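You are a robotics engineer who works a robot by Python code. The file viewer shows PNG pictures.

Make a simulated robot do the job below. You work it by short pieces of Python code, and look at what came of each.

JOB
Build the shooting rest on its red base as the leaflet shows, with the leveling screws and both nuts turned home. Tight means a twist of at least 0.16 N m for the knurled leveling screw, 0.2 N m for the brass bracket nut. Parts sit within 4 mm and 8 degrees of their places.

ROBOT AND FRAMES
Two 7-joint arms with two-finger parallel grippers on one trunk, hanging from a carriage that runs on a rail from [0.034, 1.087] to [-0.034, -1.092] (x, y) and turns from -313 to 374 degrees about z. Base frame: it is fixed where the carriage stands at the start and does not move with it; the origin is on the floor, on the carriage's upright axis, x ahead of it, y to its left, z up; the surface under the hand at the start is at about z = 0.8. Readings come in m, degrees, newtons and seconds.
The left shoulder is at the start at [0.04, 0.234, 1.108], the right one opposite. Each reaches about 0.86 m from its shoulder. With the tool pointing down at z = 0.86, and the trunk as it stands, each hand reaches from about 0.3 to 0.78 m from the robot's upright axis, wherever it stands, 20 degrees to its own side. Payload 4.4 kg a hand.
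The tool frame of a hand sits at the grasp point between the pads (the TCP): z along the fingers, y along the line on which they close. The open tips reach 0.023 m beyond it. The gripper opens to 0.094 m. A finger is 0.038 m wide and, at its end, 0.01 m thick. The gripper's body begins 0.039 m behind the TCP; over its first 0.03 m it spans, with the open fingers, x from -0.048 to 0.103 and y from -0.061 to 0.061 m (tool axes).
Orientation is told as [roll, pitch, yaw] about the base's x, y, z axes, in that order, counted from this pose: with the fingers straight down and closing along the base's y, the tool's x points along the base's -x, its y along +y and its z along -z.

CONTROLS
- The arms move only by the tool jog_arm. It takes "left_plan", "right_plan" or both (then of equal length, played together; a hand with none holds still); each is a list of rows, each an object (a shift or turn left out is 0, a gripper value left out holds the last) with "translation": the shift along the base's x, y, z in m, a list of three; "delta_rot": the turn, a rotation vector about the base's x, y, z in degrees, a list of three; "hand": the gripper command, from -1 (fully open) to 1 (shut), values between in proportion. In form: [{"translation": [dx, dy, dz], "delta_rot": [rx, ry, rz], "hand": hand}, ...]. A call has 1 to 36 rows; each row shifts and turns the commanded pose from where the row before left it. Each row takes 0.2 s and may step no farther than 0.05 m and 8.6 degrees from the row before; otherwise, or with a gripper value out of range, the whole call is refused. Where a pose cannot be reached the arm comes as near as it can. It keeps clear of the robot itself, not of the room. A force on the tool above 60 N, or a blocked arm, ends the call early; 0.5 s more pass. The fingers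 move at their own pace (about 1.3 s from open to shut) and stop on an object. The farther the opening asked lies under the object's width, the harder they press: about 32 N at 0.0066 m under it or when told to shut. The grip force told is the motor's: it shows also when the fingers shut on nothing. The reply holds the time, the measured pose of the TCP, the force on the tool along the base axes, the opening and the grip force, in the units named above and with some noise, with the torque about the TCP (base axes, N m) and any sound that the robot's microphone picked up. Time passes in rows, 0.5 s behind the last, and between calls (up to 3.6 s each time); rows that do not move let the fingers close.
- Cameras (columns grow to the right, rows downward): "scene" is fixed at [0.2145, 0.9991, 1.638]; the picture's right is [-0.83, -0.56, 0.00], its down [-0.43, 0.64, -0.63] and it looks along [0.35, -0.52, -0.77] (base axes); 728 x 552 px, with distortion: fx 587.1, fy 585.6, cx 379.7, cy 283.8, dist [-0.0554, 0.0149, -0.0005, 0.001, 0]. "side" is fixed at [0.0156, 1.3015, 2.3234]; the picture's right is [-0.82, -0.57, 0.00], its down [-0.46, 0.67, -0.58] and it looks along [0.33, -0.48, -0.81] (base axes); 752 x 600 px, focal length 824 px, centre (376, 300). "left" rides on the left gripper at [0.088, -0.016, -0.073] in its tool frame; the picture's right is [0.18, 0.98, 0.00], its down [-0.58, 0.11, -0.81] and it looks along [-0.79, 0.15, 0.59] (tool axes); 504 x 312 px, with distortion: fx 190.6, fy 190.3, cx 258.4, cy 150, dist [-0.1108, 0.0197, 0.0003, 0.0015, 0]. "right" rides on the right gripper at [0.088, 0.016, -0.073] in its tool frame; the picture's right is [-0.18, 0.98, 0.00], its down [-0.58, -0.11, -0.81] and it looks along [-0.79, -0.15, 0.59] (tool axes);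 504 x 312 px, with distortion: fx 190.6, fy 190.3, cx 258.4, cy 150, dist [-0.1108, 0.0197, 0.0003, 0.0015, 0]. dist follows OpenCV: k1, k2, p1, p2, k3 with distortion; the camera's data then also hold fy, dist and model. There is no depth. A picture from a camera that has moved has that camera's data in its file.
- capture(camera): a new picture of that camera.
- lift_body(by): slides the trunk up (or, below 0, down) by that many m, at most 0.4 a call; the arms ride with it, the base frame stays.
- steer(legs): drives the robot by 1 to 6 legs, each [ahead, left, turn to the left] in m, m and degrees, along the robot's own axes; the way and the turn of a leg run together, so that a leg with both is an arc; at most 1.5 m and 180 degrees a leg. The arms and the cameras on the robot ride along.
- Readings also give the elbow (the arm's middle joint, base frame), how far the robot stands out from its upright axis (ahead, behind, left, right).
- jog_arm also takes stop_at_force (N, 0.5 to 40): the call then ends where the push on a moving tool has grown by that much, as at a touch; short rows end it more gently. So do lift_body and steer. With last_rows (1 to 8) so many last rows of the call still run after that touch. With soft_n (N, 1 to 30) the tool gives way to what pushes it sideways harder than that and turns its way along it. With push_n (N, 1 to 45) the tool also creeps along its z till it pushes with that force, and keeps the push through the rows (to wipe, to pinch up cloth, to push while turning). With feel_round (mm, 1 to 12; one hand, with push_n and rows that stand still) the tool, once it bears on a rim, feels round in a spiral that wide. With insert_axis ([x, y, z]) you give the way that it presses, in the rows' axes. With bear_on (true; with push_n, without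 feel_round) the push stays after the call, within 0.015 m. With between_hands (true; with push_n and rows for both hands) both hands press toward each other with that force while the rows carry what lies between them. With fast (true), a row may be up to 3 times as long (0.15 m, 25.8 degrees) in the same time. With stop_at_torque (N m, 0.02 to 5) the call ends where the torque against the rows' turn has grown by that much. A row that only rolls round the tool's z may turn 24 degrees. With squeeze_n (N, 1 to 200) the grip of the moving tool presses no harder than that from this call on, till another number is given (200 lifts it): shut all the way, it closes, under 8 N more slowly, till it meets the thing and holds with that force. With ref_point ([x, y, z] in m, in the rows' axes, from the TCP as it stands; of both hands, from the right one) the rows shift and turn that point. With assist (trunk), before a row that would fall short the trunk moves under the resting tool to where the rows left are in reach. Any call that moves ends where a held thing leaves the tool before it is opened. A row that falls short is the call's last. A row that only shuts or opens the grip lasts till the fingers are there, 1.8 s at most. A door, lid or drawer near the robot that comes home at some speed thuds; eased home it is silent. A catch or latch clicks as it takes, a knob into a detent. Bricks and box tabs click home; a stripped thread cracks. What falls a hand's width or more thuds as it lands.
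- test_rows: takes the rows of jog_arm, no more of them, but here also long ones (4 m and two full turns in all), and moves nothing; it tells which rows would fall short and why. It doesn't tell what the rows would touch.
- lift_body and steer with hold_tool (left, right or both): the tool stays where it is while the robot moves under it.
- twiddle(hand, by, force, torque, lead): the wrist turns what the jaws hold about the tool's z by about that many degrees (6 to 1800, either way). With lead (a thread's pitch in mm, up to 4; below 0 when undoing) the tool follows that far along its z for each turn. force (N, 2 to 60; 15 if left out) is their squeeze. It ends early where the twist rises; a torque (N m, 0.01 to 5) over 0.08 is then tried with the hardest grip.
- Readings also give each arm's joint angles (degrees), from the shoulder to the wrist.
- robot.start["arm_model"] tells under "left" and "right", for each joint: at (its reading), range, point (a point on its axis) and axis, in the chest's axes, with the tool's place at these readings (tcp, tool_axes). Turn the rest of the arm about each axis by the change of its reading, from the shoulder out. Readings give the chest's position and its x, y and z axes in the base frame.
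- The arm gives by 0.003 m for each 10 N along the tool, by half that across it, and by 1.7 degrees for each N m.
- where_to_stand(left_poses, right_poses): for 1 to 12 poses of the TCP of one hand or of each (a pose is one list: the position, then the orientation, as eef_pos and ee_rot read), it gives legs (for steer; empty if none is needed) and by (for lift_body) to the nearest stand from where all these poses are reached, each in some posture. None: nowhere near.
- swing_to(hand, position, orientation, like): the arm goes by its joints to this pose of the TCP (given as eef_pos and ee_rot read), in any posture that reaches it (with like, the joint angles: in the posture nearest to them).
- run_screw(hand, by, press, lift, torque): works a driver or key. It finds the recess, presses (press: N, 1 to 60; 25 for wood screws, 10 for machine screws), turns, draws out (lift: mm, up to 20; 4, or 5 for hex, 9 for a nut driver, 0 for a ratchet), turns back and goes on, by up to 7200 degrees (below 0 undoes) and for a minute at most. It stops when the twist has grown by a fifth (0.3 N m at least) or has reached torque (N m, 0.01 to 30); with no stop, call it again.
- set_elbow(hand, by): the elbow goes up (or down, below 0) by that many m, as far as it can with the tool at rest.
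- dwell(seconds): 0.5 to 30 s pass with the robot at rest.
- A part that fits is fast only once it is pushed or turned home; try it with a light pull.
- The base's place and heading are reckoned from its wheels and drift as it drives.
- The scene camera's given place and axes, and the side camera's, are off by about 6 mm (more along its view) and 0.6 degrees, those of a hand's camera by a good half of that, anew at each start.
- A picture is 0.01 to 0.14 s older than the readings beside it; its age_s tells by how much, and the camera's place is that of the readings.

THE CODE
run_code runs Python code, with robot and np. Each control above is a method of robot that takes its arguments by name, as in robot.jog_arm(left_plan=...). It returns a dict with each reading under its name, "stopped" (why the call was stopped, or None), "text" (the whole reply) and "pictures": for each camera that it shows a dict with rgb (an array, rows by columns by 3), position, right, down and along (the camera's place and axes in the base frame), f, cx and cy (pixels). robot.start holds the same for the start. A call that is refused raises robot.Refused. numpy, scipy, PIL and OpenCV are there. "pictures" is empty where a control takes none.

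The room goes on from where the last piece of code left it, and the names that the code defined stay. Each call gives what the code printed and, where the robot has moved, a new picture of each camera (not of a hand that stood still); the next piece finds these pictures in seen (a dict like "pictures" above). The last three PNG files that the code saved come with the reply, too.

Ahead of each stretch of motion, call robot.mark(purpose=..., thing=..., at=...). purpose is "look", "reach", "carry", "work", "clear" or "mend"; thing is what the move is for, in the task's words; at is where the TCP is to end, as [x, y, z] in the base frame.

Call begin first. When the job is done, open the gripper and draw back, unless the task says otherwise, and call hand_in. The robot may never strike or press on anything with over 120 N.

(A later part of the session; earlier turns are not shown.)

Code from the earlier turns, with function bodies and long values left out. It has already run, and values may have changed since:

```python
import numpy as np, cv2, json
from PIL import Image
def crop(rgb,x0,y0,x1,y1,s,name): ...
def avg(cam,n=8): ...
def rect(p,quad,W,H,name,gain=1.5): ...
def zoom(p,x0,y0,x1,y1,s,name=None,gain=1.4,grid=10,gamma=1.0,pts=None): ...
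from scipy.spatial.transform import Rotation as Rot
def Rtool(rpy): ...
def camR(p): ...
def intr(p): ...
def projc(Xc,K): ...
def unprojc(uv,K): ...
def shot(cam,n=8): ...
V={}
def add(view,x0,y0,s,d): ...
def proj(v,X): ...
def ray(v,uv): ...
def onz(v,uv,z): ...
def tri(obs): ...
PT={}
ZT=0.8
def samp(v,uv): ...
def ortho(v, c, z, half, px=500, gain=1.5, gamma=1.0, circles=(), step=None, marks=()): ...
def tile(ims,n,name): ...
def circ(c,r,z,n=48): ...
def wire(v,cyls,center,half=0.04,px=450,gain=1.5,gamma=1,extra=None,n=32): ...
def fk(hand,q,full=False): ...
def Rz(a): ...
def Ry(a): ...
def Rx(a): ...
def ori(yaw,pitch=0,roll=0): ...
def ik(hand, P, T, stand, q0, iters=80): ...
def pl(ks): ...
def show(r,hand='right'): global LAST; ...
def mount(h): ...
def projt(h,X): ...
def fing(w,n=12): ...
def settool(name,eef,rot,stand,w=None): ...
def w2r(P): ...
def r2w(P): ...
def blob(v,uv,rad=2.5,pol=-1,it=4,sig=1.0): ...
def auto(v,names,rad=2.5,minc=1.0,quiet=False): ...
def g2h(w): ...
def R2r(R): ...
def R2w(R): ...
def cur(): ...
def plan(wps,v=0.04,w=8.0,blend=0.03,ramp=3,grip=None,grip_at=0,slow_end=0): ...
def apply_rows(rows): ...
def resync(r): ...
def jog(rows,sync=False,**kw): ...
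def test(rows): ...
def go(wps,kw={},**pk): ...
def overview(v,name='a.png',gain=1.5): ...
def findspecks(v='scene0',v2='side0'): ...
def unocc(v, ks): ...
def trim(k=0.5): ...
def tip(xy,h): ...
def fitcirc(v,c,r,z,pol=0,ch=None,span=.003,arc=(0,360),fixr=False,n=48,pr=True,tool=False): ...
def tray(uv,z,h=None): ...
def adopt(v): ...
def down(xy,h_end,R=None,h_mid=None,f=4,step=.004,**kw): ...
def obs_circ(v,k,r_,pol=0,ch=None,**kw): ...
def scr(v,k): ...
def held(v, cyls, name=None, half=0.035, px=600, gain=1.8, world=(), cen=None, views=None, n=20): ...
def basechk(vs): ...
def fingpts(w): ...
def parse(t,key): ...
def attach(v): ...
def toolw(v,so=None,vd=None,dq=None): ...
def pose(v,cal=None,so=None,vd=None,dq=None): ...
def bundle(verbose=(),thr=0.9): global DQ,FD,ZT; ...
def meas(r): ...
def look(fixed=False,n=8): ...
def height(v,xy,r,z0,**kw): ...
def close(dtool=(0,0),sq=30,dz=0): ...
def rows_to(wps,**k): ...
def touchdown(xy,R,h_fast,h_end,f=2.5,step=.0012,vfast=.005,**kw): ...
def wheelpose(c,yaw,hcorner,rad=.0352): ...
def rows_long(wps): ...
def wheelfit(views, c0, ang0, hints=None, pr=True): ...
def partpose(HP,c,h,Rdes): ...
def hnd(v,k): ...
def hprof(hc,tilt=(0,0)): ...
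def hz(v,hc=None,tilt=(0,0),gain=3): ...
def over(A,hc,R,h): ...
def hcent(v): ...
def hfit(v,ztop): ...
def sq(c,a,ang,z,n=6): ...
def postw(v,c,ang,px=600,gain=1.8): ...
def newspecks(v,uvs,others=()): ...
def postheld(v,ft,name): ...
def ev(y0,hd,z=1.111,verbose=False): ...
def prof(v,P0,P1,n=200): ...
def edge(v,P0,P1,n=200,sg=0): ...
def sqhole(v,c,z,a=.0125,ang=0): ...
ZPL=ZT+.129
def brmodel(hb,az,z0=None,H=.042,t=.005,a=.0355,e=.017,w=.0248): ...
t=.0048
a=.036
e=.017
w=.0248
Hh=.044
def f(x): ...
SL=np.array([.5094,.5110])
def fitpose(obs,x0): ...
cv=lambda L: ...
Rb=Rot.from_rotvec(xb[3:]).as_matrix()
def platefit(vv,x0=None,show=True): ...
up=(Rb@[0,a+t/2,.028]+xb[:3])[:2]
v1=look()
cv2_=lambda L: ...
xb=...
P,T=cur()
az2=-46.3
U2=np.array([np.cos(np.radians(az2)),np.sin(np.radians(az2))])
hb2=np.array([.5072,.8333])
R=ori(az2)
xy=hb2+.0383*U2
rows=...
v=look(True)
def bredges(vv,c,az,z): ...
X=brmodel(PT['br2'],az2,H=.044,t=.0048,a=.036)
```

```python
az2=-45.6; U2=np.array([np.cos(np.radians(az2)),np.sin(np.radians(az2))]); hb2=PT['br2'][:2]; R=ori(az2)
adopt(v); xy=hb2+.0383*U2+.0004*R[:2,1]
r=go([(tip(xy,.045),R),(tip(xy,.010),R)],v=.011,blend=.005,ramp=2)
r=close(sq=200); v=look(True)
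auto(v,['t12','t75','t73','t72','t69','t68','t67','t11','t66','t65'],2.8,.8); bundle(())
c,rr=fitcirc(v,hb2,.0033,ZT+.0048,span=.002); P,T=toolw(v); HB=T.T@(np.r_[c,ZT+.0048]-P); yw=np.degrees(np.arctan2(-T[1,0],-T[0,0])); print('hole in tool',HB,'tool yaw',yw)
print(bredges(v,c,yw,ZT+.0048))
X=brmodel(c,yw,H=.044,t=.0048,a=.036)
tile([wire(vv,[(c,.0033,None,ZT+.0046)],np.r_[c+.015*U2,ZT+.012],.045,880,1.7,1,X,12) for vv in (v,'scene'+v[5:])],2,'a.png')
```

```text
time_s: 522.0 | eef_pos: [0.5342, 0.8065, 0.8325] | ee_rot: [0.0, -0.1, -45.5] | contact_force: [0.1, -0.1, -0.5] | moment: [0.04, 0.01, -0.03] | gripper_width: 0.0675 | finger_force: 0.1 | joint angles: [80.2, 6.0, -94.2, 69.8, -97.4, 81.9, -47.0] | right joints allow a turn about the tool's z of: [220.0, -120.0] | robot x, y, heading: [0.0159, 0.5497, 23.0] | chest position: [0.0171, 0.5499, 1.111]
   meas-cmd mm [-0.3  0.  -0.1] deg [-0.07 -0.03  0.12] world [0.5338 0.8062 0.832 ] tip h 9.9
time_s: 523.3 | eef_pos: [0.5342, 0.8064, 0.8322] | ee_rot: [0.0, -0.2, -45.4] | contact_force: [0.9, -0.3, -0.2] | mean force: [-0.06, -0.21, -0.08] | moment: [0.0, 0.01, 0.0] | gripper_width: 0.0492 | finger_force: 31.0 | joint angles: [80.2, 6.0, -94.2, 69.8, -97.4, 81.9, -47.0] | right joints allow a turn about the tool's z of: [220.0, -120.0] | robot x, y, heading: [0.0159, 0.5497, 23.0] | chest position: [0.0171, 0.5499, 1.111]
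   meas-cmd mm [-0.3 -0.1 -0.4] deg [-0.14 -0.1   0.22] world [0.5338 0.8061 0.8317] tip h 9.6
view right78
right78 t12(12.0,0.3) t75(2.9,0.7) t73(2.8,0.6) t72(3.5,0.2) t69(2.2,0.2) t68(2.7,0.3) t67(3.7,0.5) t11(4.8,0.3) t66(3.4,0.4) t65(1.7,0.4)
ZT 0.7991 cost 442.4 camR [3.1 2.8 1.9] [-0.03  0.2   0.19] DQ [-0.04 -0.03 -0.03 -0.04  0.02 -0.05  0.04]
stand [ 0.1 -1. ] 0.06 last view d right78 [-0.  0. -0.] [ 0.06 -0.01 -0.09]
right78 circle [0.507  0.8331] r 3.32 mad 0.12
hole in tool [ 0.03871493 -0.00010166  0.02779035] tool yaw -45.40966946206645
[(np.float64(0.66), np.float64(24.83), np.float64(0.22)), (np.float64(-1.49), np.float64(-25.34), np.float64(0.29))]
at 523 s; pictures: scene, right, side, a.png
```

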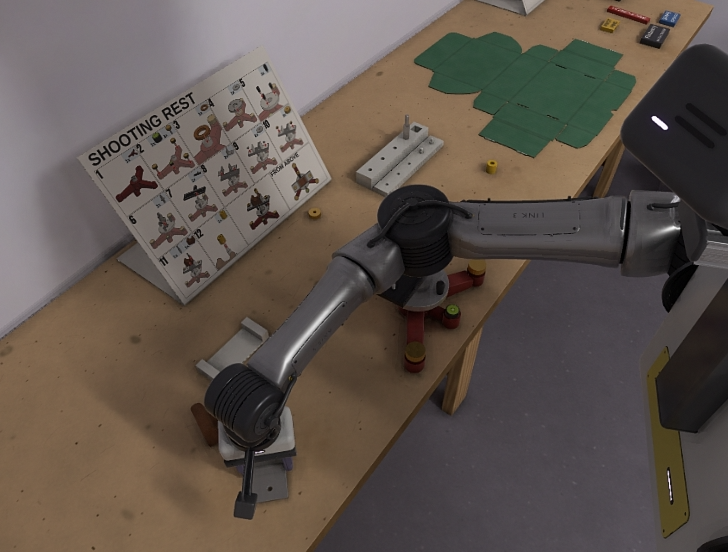

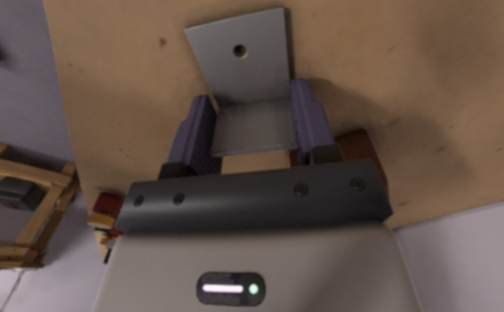

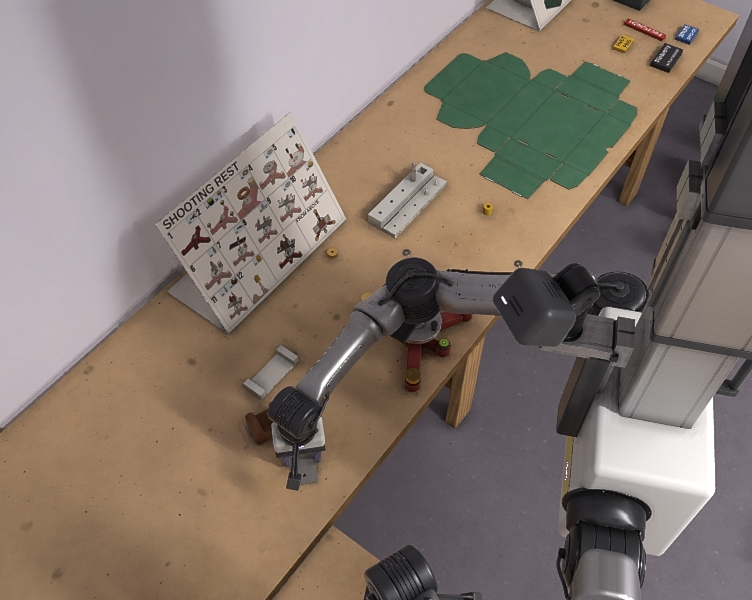

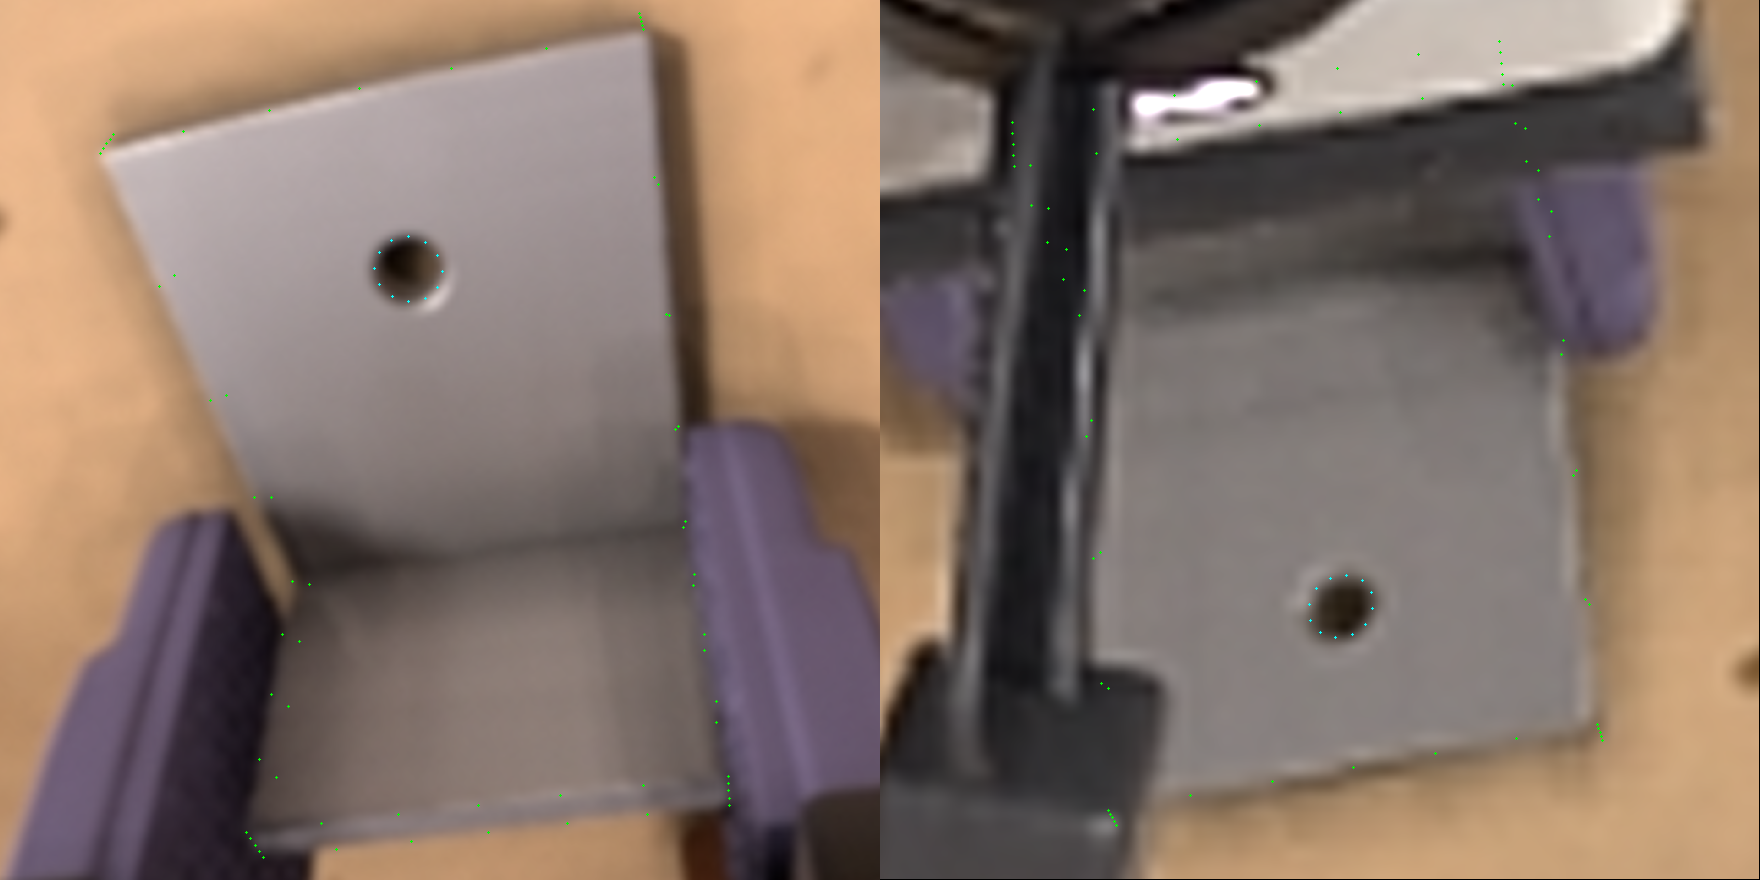

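```python
adopt(v); P,T=cur(); R=ori(-89)
xyL=(np.r_[SL,0]-R@HB)[:2]; print(xyL)
robot.mark(purpose='carry',thing='second L bracket',at=tip(xyL,.139).tolist())
rows=plan([(tip(P[:2],.07),T),(tip((.52,.68),.185),ori(-80)),(tip((xyL[0],.585),.185),R)],v=.03,blend=[.03,.04],ramp=3); print(len(rows)); r=jog(rows)
v=look(True); overview(v,'ov.png',1.8)
print(fitcirc(v,HB[:2],.0033,HB[2],span=.003,tool=True))
```

```text
[0.51017731 0.47229275]
13
time_s: 526.4 | eef_pos: [0.5091, 0.5862, 1.0096] | ee_rot: [0.0, 0.0, -89.2] | contact_force: [1.3, -0.4, -0.6] | moment: [-0.04, -0.03, 0.03] | gripper_width: 0.0492 | finger_force: 32.1 | joint angles: [94.6, 41.4, -85.4, 113.4, -83.7, 95.6, 4.5] | right joints allow a turn about the tool's z of: [170.0, -170.0] | robot x, y, heading: [0.0159, 0.5497, 23.0] | chest position: [0.0173, 0.5504, 1.1098]
   meas-cmd mm [-1.   1.   2.1] deg [ 0.    0.07 -0.19] world [0.5091 0.586  1.0091] tip h 187.1
view right79
right79 circle [ 0.0387 -0.    ] r 3.77 mad 0.09
(array([ 3.86917573e-02, -2.23728746e-05]), np.float64(0.00377327966231871))
at 526 s; pictures: scene, right, side, ov.png
```

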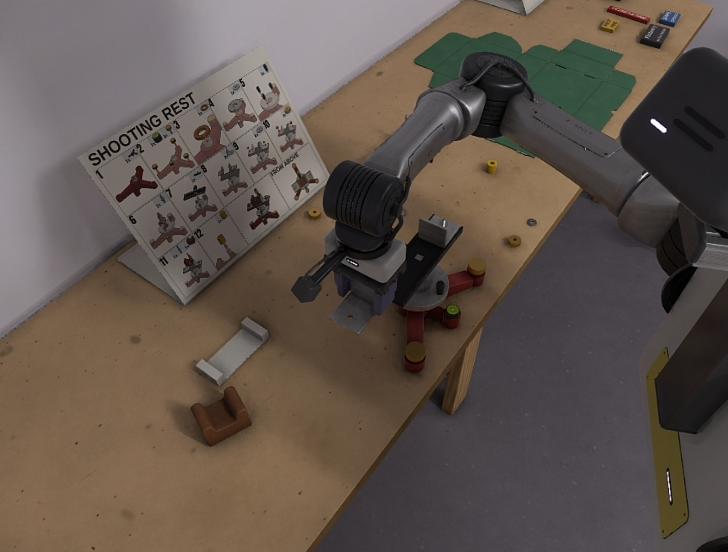

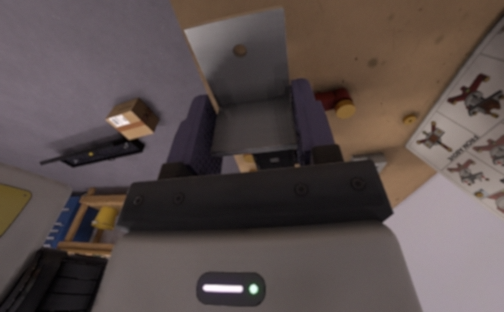

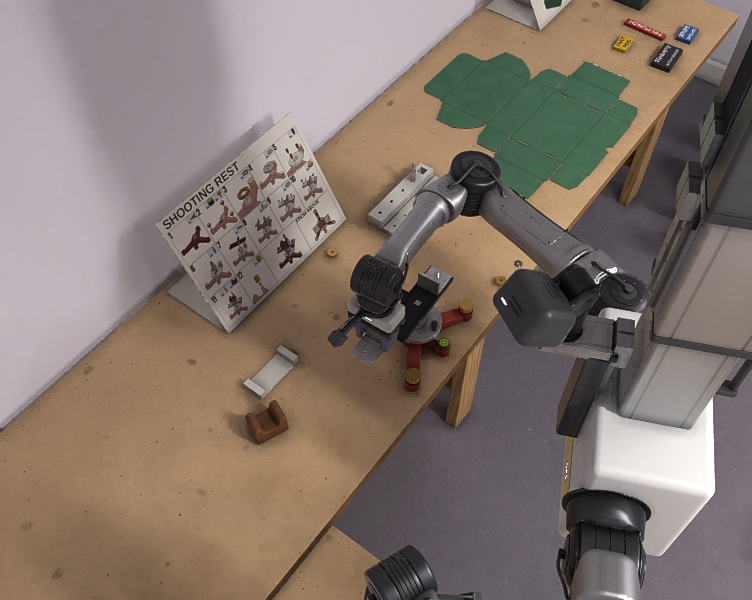

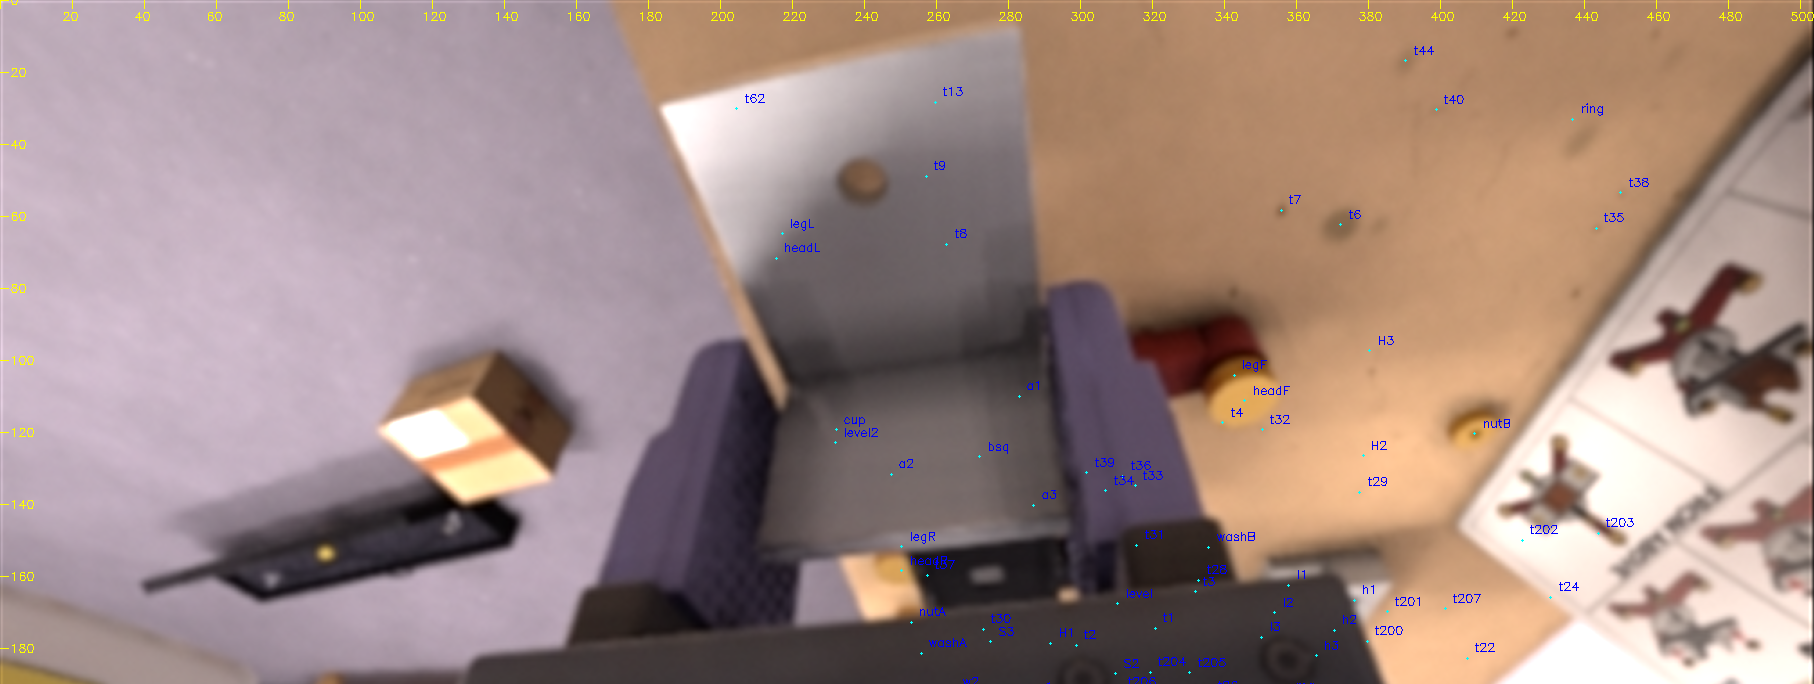

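```python
auto(v,['t44','t7','t6','t35','t29','t40'],2.5,.8); bundle(())
def studfit(views,c0,z0,z1,r=.003,thr=None):
    # fit a vertical stud by its two silhouette edges in several views
    A=[];b=[]
    for vv in views:
        C,_=pose(vv); d=np.r_[c0,0]-C; d[2]=0; d/=np.linalg.norm(d); n=np.array([-d[1],d[0],0]); offs=[]
        for z in np.linspace(z0+.004,z1-.004,5):
            O=np.r_[c0,z]; X,p=prof(vv,O-n*.0065,O+n*.0065,80); s=(X-O)@n; lo=min(p[:8].mean(),p[-8:].mean()); hi=np.percentile(p,60); m=np.clip((p-lo)/(hi-lo),0,1); offs.append((m*s).sum()/m.sum())
        print(vv,(np.array(offs)*1e3).round(2)); A.append(n[:2]); b.append(np.mean(offs))
    x=np.linalg.lstsq(np.array(A),np.array(b),rcond=None)[0]; return c0+x
SL2=studfit(['right76','scene76','side76','scene77'],SL,ZPL,ZPL+.02); print(SL2)
ims=[wire(vv,[(SL,.003,ZPL+.001,ZPL+.021)],np.r_[SL,ZPL+.01],.016,440,1.6,1,None,16) for vv in ('right76','scene76','side76','scene77')]
tile(ims,4,'a.png')
Image.fromarray(np.hstack([ortho(vv,(.511,.45),ZPL+.004,.09,900,2.5,.8) for vv in ('right76','scene76')])).save('b.png')
```

```text
right79 t44(2.2,0.3) t7(5.2,0.2) t6(2.4,1.9) t35(2.0,0.2) t40(1.3,0.3)
  res right79 t6 [-1.18 -1.14]
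ZT 0.7991 cost 446.8 camR [3.1 2.8 1.9] [-0.03  0.2   0.19] DQ [-0.04 -0.03 -0.03 -0.04  0.01 -0.05  0.04]
stand [ 0.1 -1. ] 0.06 last view d right79 [-0.1  0.1 -0.1] [ 0.03  0.02 -0.02]
right76 [-0.09 -0.16 -0.1  -0.79 -0.98]
scene76 [0.1  0.07 0.15 0.25 0.27]
side76 [ 0.38  0.08 -0.08 -0.16 -0.12]
scene77 [-0.02 -0.05  0.09  0.22  0.27]
[0.50469577 0.51893594]
at 526 s; pictures: a.png, b.png
```

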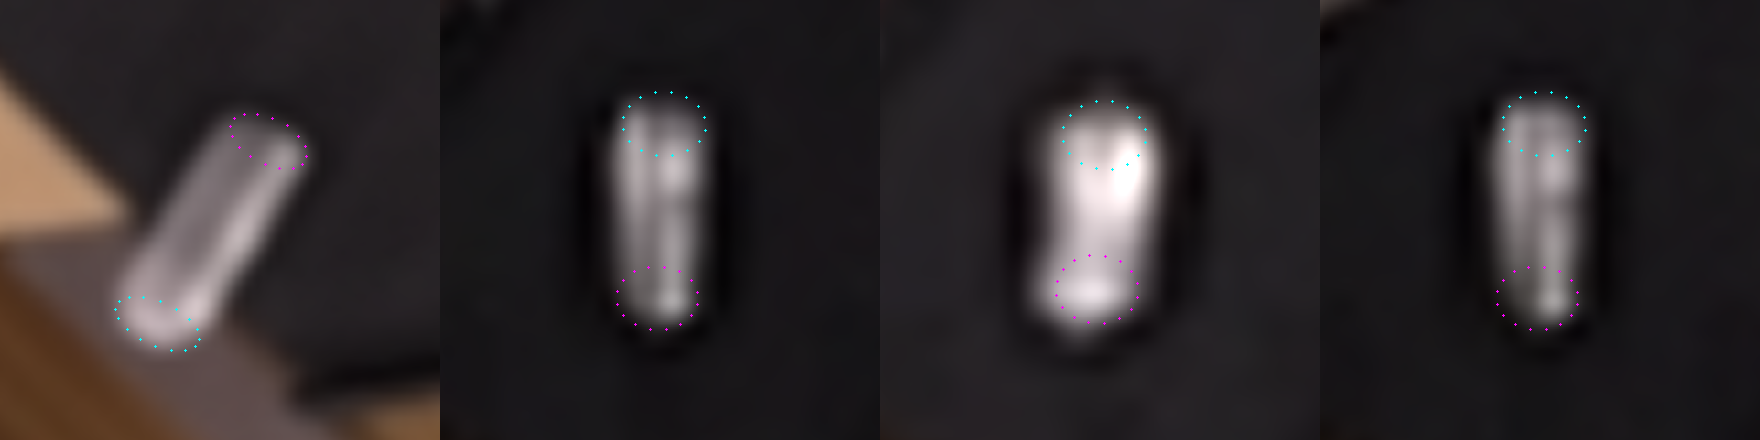

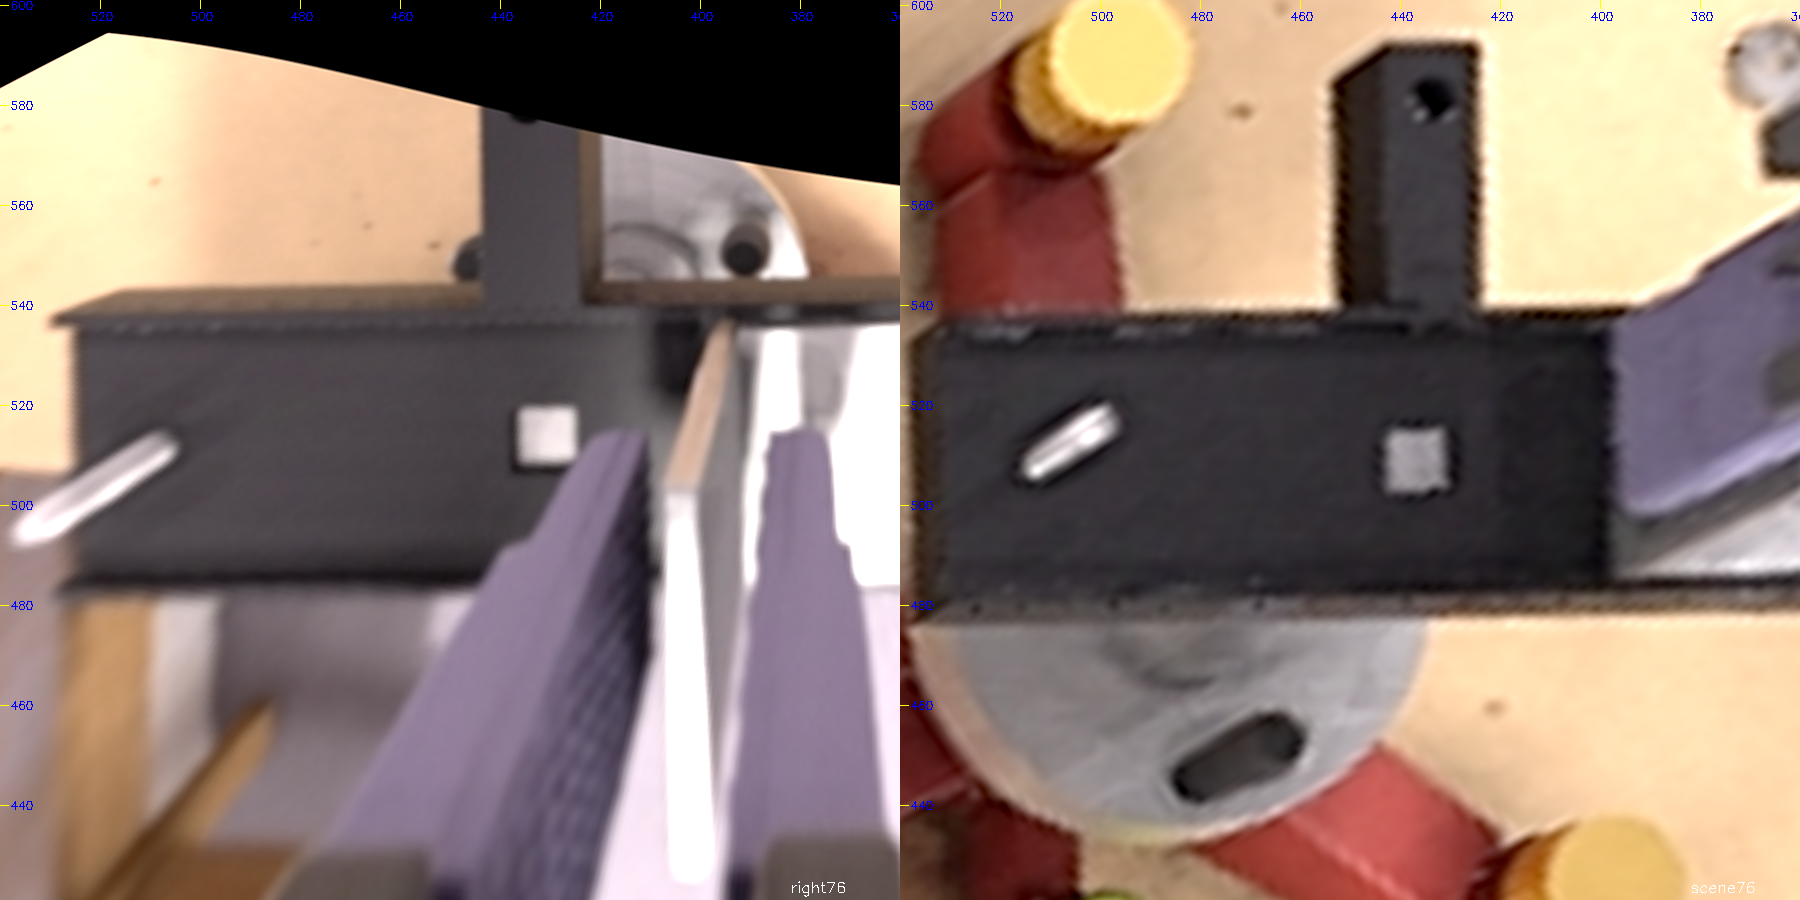

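```python
SL=np.array([.5097,.5110]); adopt(v); R=ori(-89.2)
xyL=(np.r_[SL,0]-R@HB)[:2]
r=go([(tip(xyL,.185),R),(tip(xyL,.165),R)],v=.025,blend=.015,ramp=2,slow_end=1)
v=look(True); overview(v,'ov.png',1.8)
print(fitcirc(v,HB[:2],.0033,HB[2],span=.003,tool=True))
```

```text
time_s: 528.3 | eef_pos: [0.5109, 0.4729, 0.9872] | ee_rot: [0.4, 0.1, -89.1] | contact_force: [-0.5, 1.0, -0.9] | moment: [0.0, 0.01, -0.03] | gripper_width: 0.0492 | finger_force: 31.7 | joint angles: [91.7, 59.9, -85.4, 124.1, -86.2, 94.4, -3.7] | right joints allow a turn about the tool's z of: [170.0, -160.0] | robot x, y, heading: [0.0159, 0.5497, 23.0] | chest position: [0.0173, 0.5505, 1.1125]
   meas-cmd mm [ 0.7  0.4 -0.3] deg [ 0.12 -0.33  0.11] world [0.5111 0.4726 0.9868] tip h 164.7
view right80
right80 circle [ 0.0385 -0.    ] r 3.47 mad 0.07
(array([ 3.85112391e-02, -4.95085502e-05]), np.float64(0.0034713787921987777))
at 528 s; pictures: scene, right, side, ov.png
```

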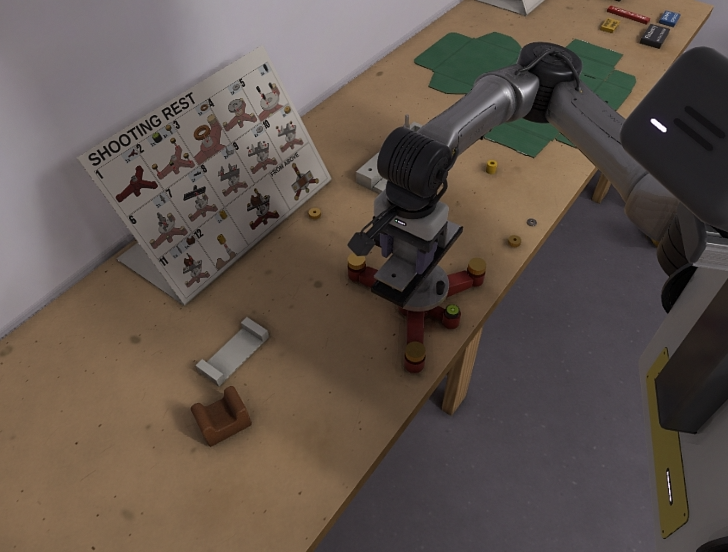

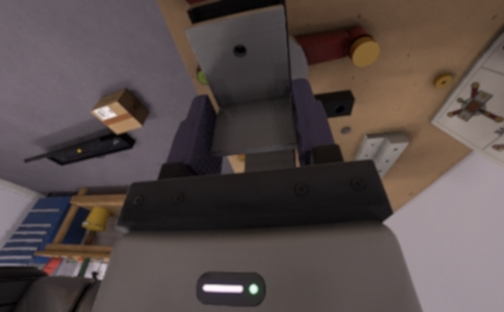

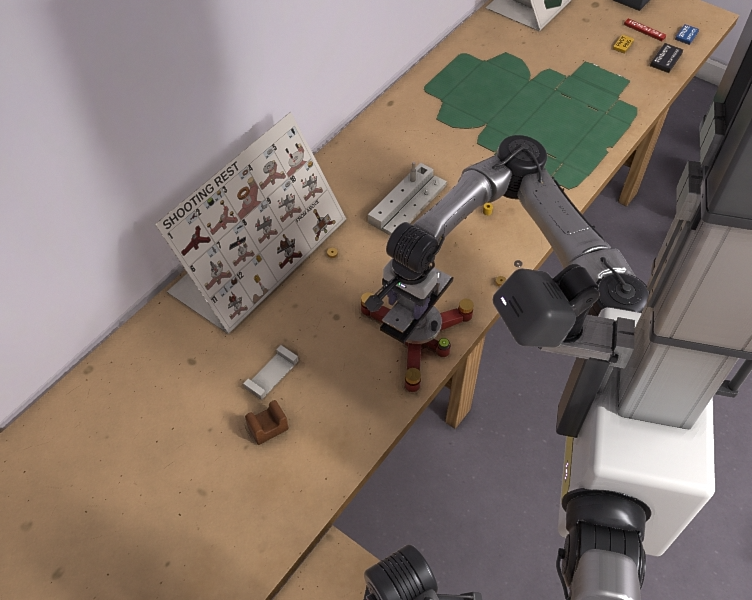

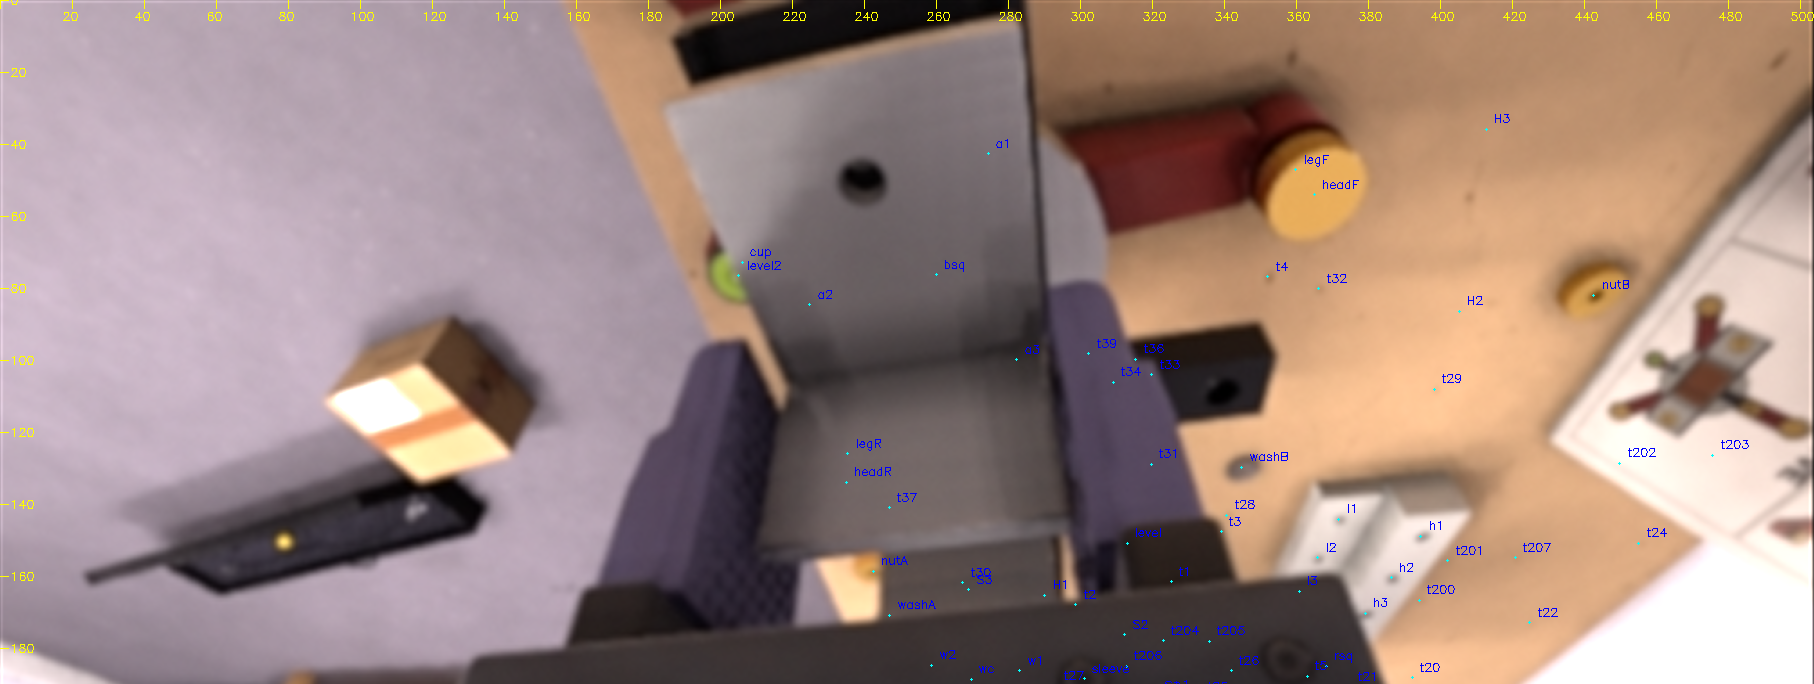

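```python
auto(v,['t4','t32','t29','h1','h2','l1','l2','t28'],2.5,.8); bundle(())
P,T=toolw(v); hole=P+T@(HB+[0,0,.005]); print(hole,(hole[2]-ZT)*1e3,(SL-hole[:2])*1e3,np.degrees(Rot.from_matrix(T@R.T).as_rotvec()))
o=ortho(v,(.511,.505),ZPL+.004,.04,900,2.5,.8,step=.005); o2=ortho(v,(.511,.505),hole[2]+.005,.04,900,2.,.8,step=.005)
Image.fromarray(np.hstack([o,o2])).save('b.png')
print([edge(v,(.535,y,ZPL+.004),(.543,y,ZPL+.004),sg=1)[0].round(4) for y in (.52,.51,.50,.49)])
print([edge(v,(.485,y,ZPL+.004),(.477,y,ZPL+.004),sg=1)[0].round(4) for y in (.527,.524)])
```

```text
right80 t4(3.9,0.6) t32(2.2,0.5) t29(1.5,0.5) h1(12.2,0.7) h2(10.5,0.6) l1(8.9,0.6) l2(6.2,0.2)
  res right79 t6 [-1.18 -1.14]
ZT 0.7990 cost 449.6 camR [3.1 2.8 1.8] [-0.03  0.2   0.19] DQ [-0.04 -0.03 -0.03 -0.04  0.01 -0.05  0.04]
stand [ 0.1 -0.9] 0.06 last view d right80 [-0.3  0.1 -0.3] [ 0.04  0.07 -0.03]
[0.51038836 0.5110954  0.95329885] 154.25705797057398 [-0.68836046 -0.09540017] [ 0.13260491 -0.24544568  0.15224693]
[np.float64(0.5389), np.float64(0.539), np.float64(0.5392), np.float64(0.5394)]
[np.float64(0.4806), np.float64(0.4807)]
at 528 s; pictures: b.png
```

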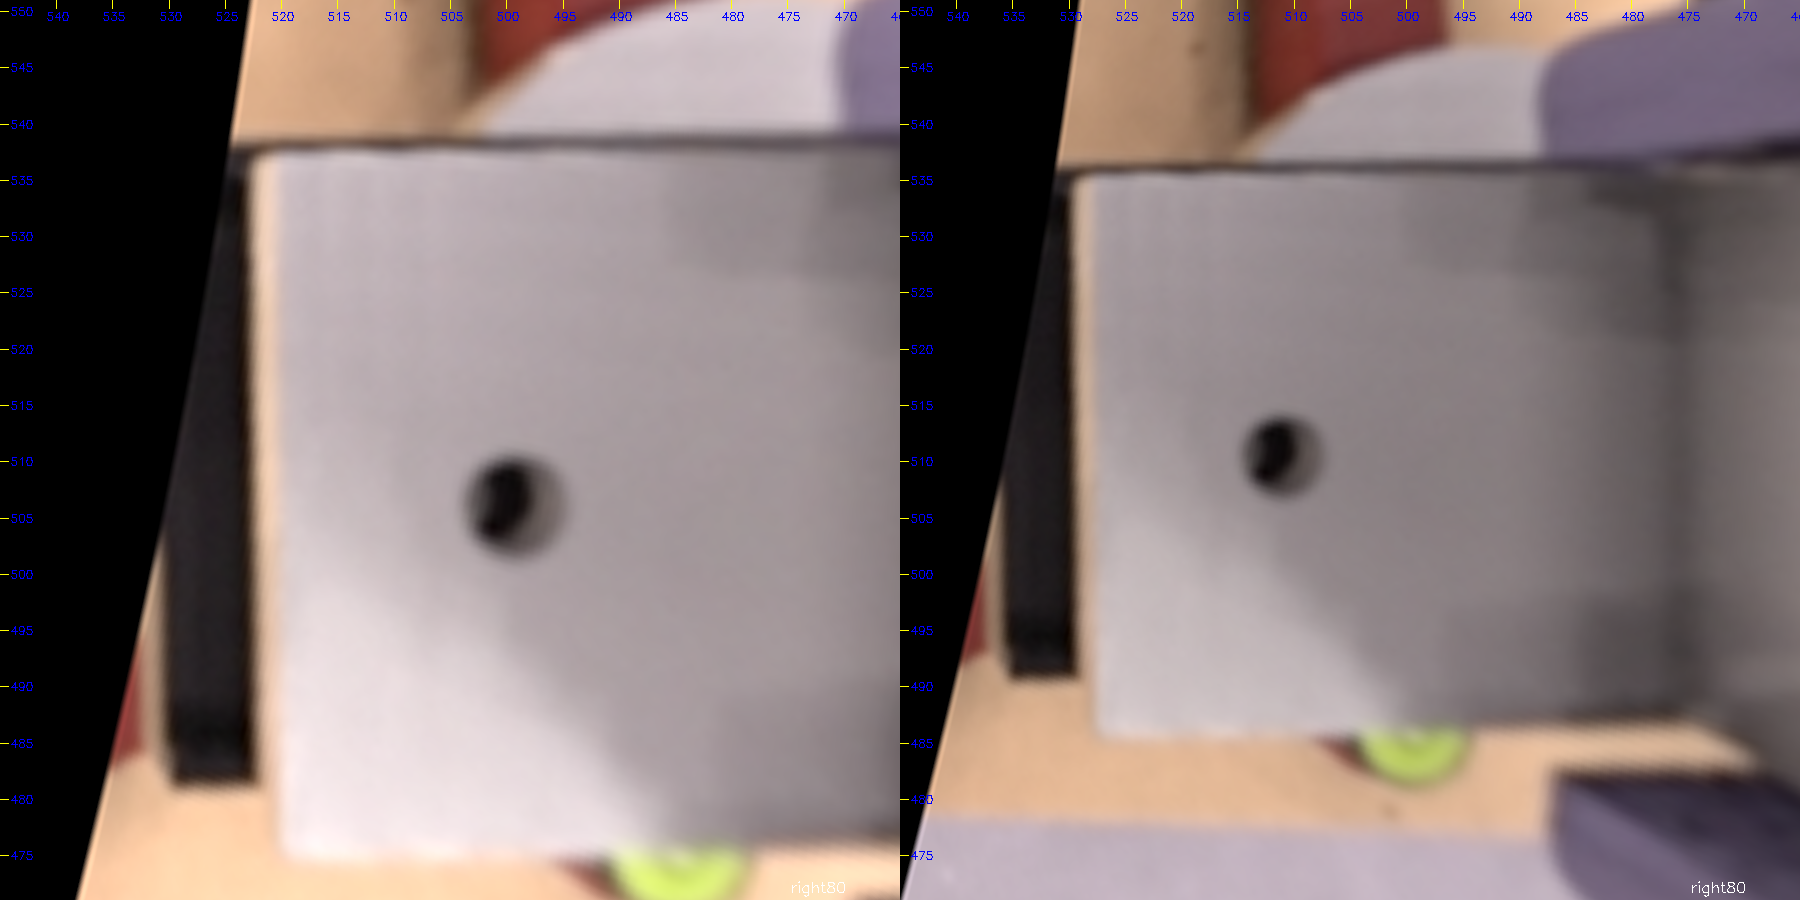

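```python
zt=hole[2]+.005
for vv in ('scene80','side80'): fitcirc(vv,hole[:2],.0033,zt,span=.002)
print(fitcirc(v,(.5836,.4335),.0044,ZPL-.0005,span=.002))
for vv in ('scene76','side76','scene79','side79'): fitcirc(vv,(.5836,.4335),.0044,ZPL-.0005,span=.002)
ims=[ortho(vv,(.51,.515),ZPL+.0005,.025,600,2.2,.8,step=.005,circles=[(*SL,.003)]) for vv in ('scene76','side76','right76')]
ims+=[ortho(vv,(.51,.515),ZPL+.0205,.025,600,2.2,.8,step=.005,circles=[(*SL,.003)]) for vv in ('scene76','side76','right76')]
tile(ims,3,'a.png')
```

```text
scene80 circle [0.5101 0.5107] r 3.42 mad 0.12
side80 circle [0.51   0.5108] r 3.09 mad 0.08
right80 circle [0.5856 0.4324] r 7.01 mad 0.29
(array([0.58564991, 0.43237342]), np.float64(0.007007386536601631))
scene76 circle [0.5842 0.4294] r 3.89 mad 0.11
side76 circle [0.5827 0.4306] r 3.98 mad 0.37
scene79 circle [0.5839 0.4337] r 5.79 mad 0.14
side79 circle [0.5821 0.4356] r 4.34 mad 0.38
at 528 s; pictures: a.png
```

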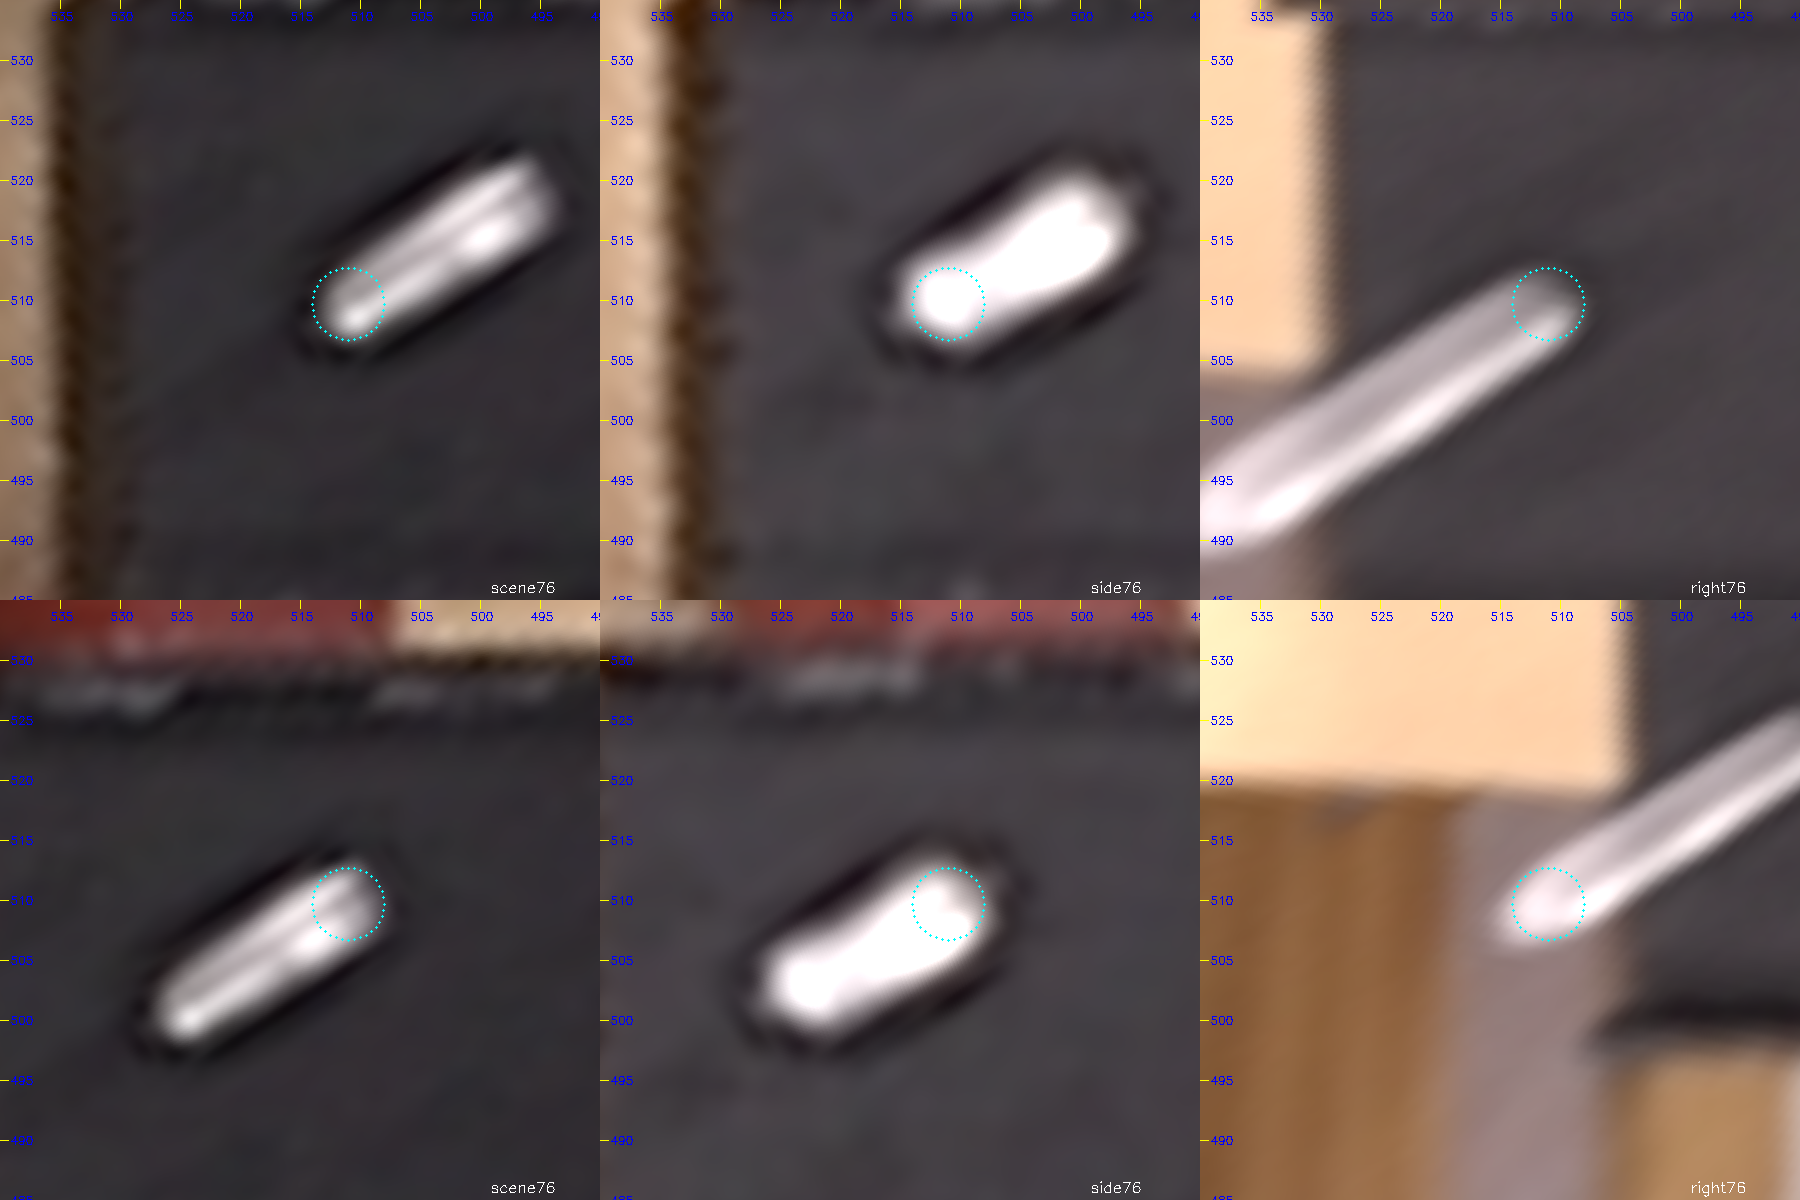

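```python
rows=[{'translation':[-.0005,.0005,-.002]}]+[{'translation':[0,0,-.0012]}]*5+[{'translation':[0,0,-.003]}]*4+[{'translation':[0,0,-.0015]}]*7
r=jog(rows,stop_at_force=4)
v=look(True); Image.fromarray(zoom(V[v],160,0,340,160,7,None,1.6,10,.8)).save('c.png')
```

```text
time_s: 532.0 | eef_pos: [0.5089, 0.4736, 0.9621] | ee_rot: [0.3, 0.3, -89.1] | contact_force: [1.1, -0.9, 2.0] | moment: [-0.03, -0.01, 0.04] | gripper_width: 0.0492 | finger_force: 32.3 | joint angles: [89.0, 59.9, -86.5, 124.5, -89.2, 92.2, -3.5] | right joints allow a turn about the tool's z of: [170.0, -160.0] | robot x, y, heading: [0.0159, 0.5497, 23.0] | chest position: [0.0175, 0.5506, 1.1123] | stopped in row 16 (right hand): the force on the tool changed by as much as was asked; the commanded pose now lies on the row's line, as far along as the tool got
STOPPED: stopped in row 16 (right hand): the force on the tool changed by as much as was asked; the commanded pose now lies on the row's line, as far along as the tool got
   meas-cmd mm [-0.8  0.6  5.1] deg [ 0.32 -0.22  0.11] world [0.509  0.4733 0.9617] tip h 139.6
view right81
at 532 s; pictures: scene, right, side, c.png
```

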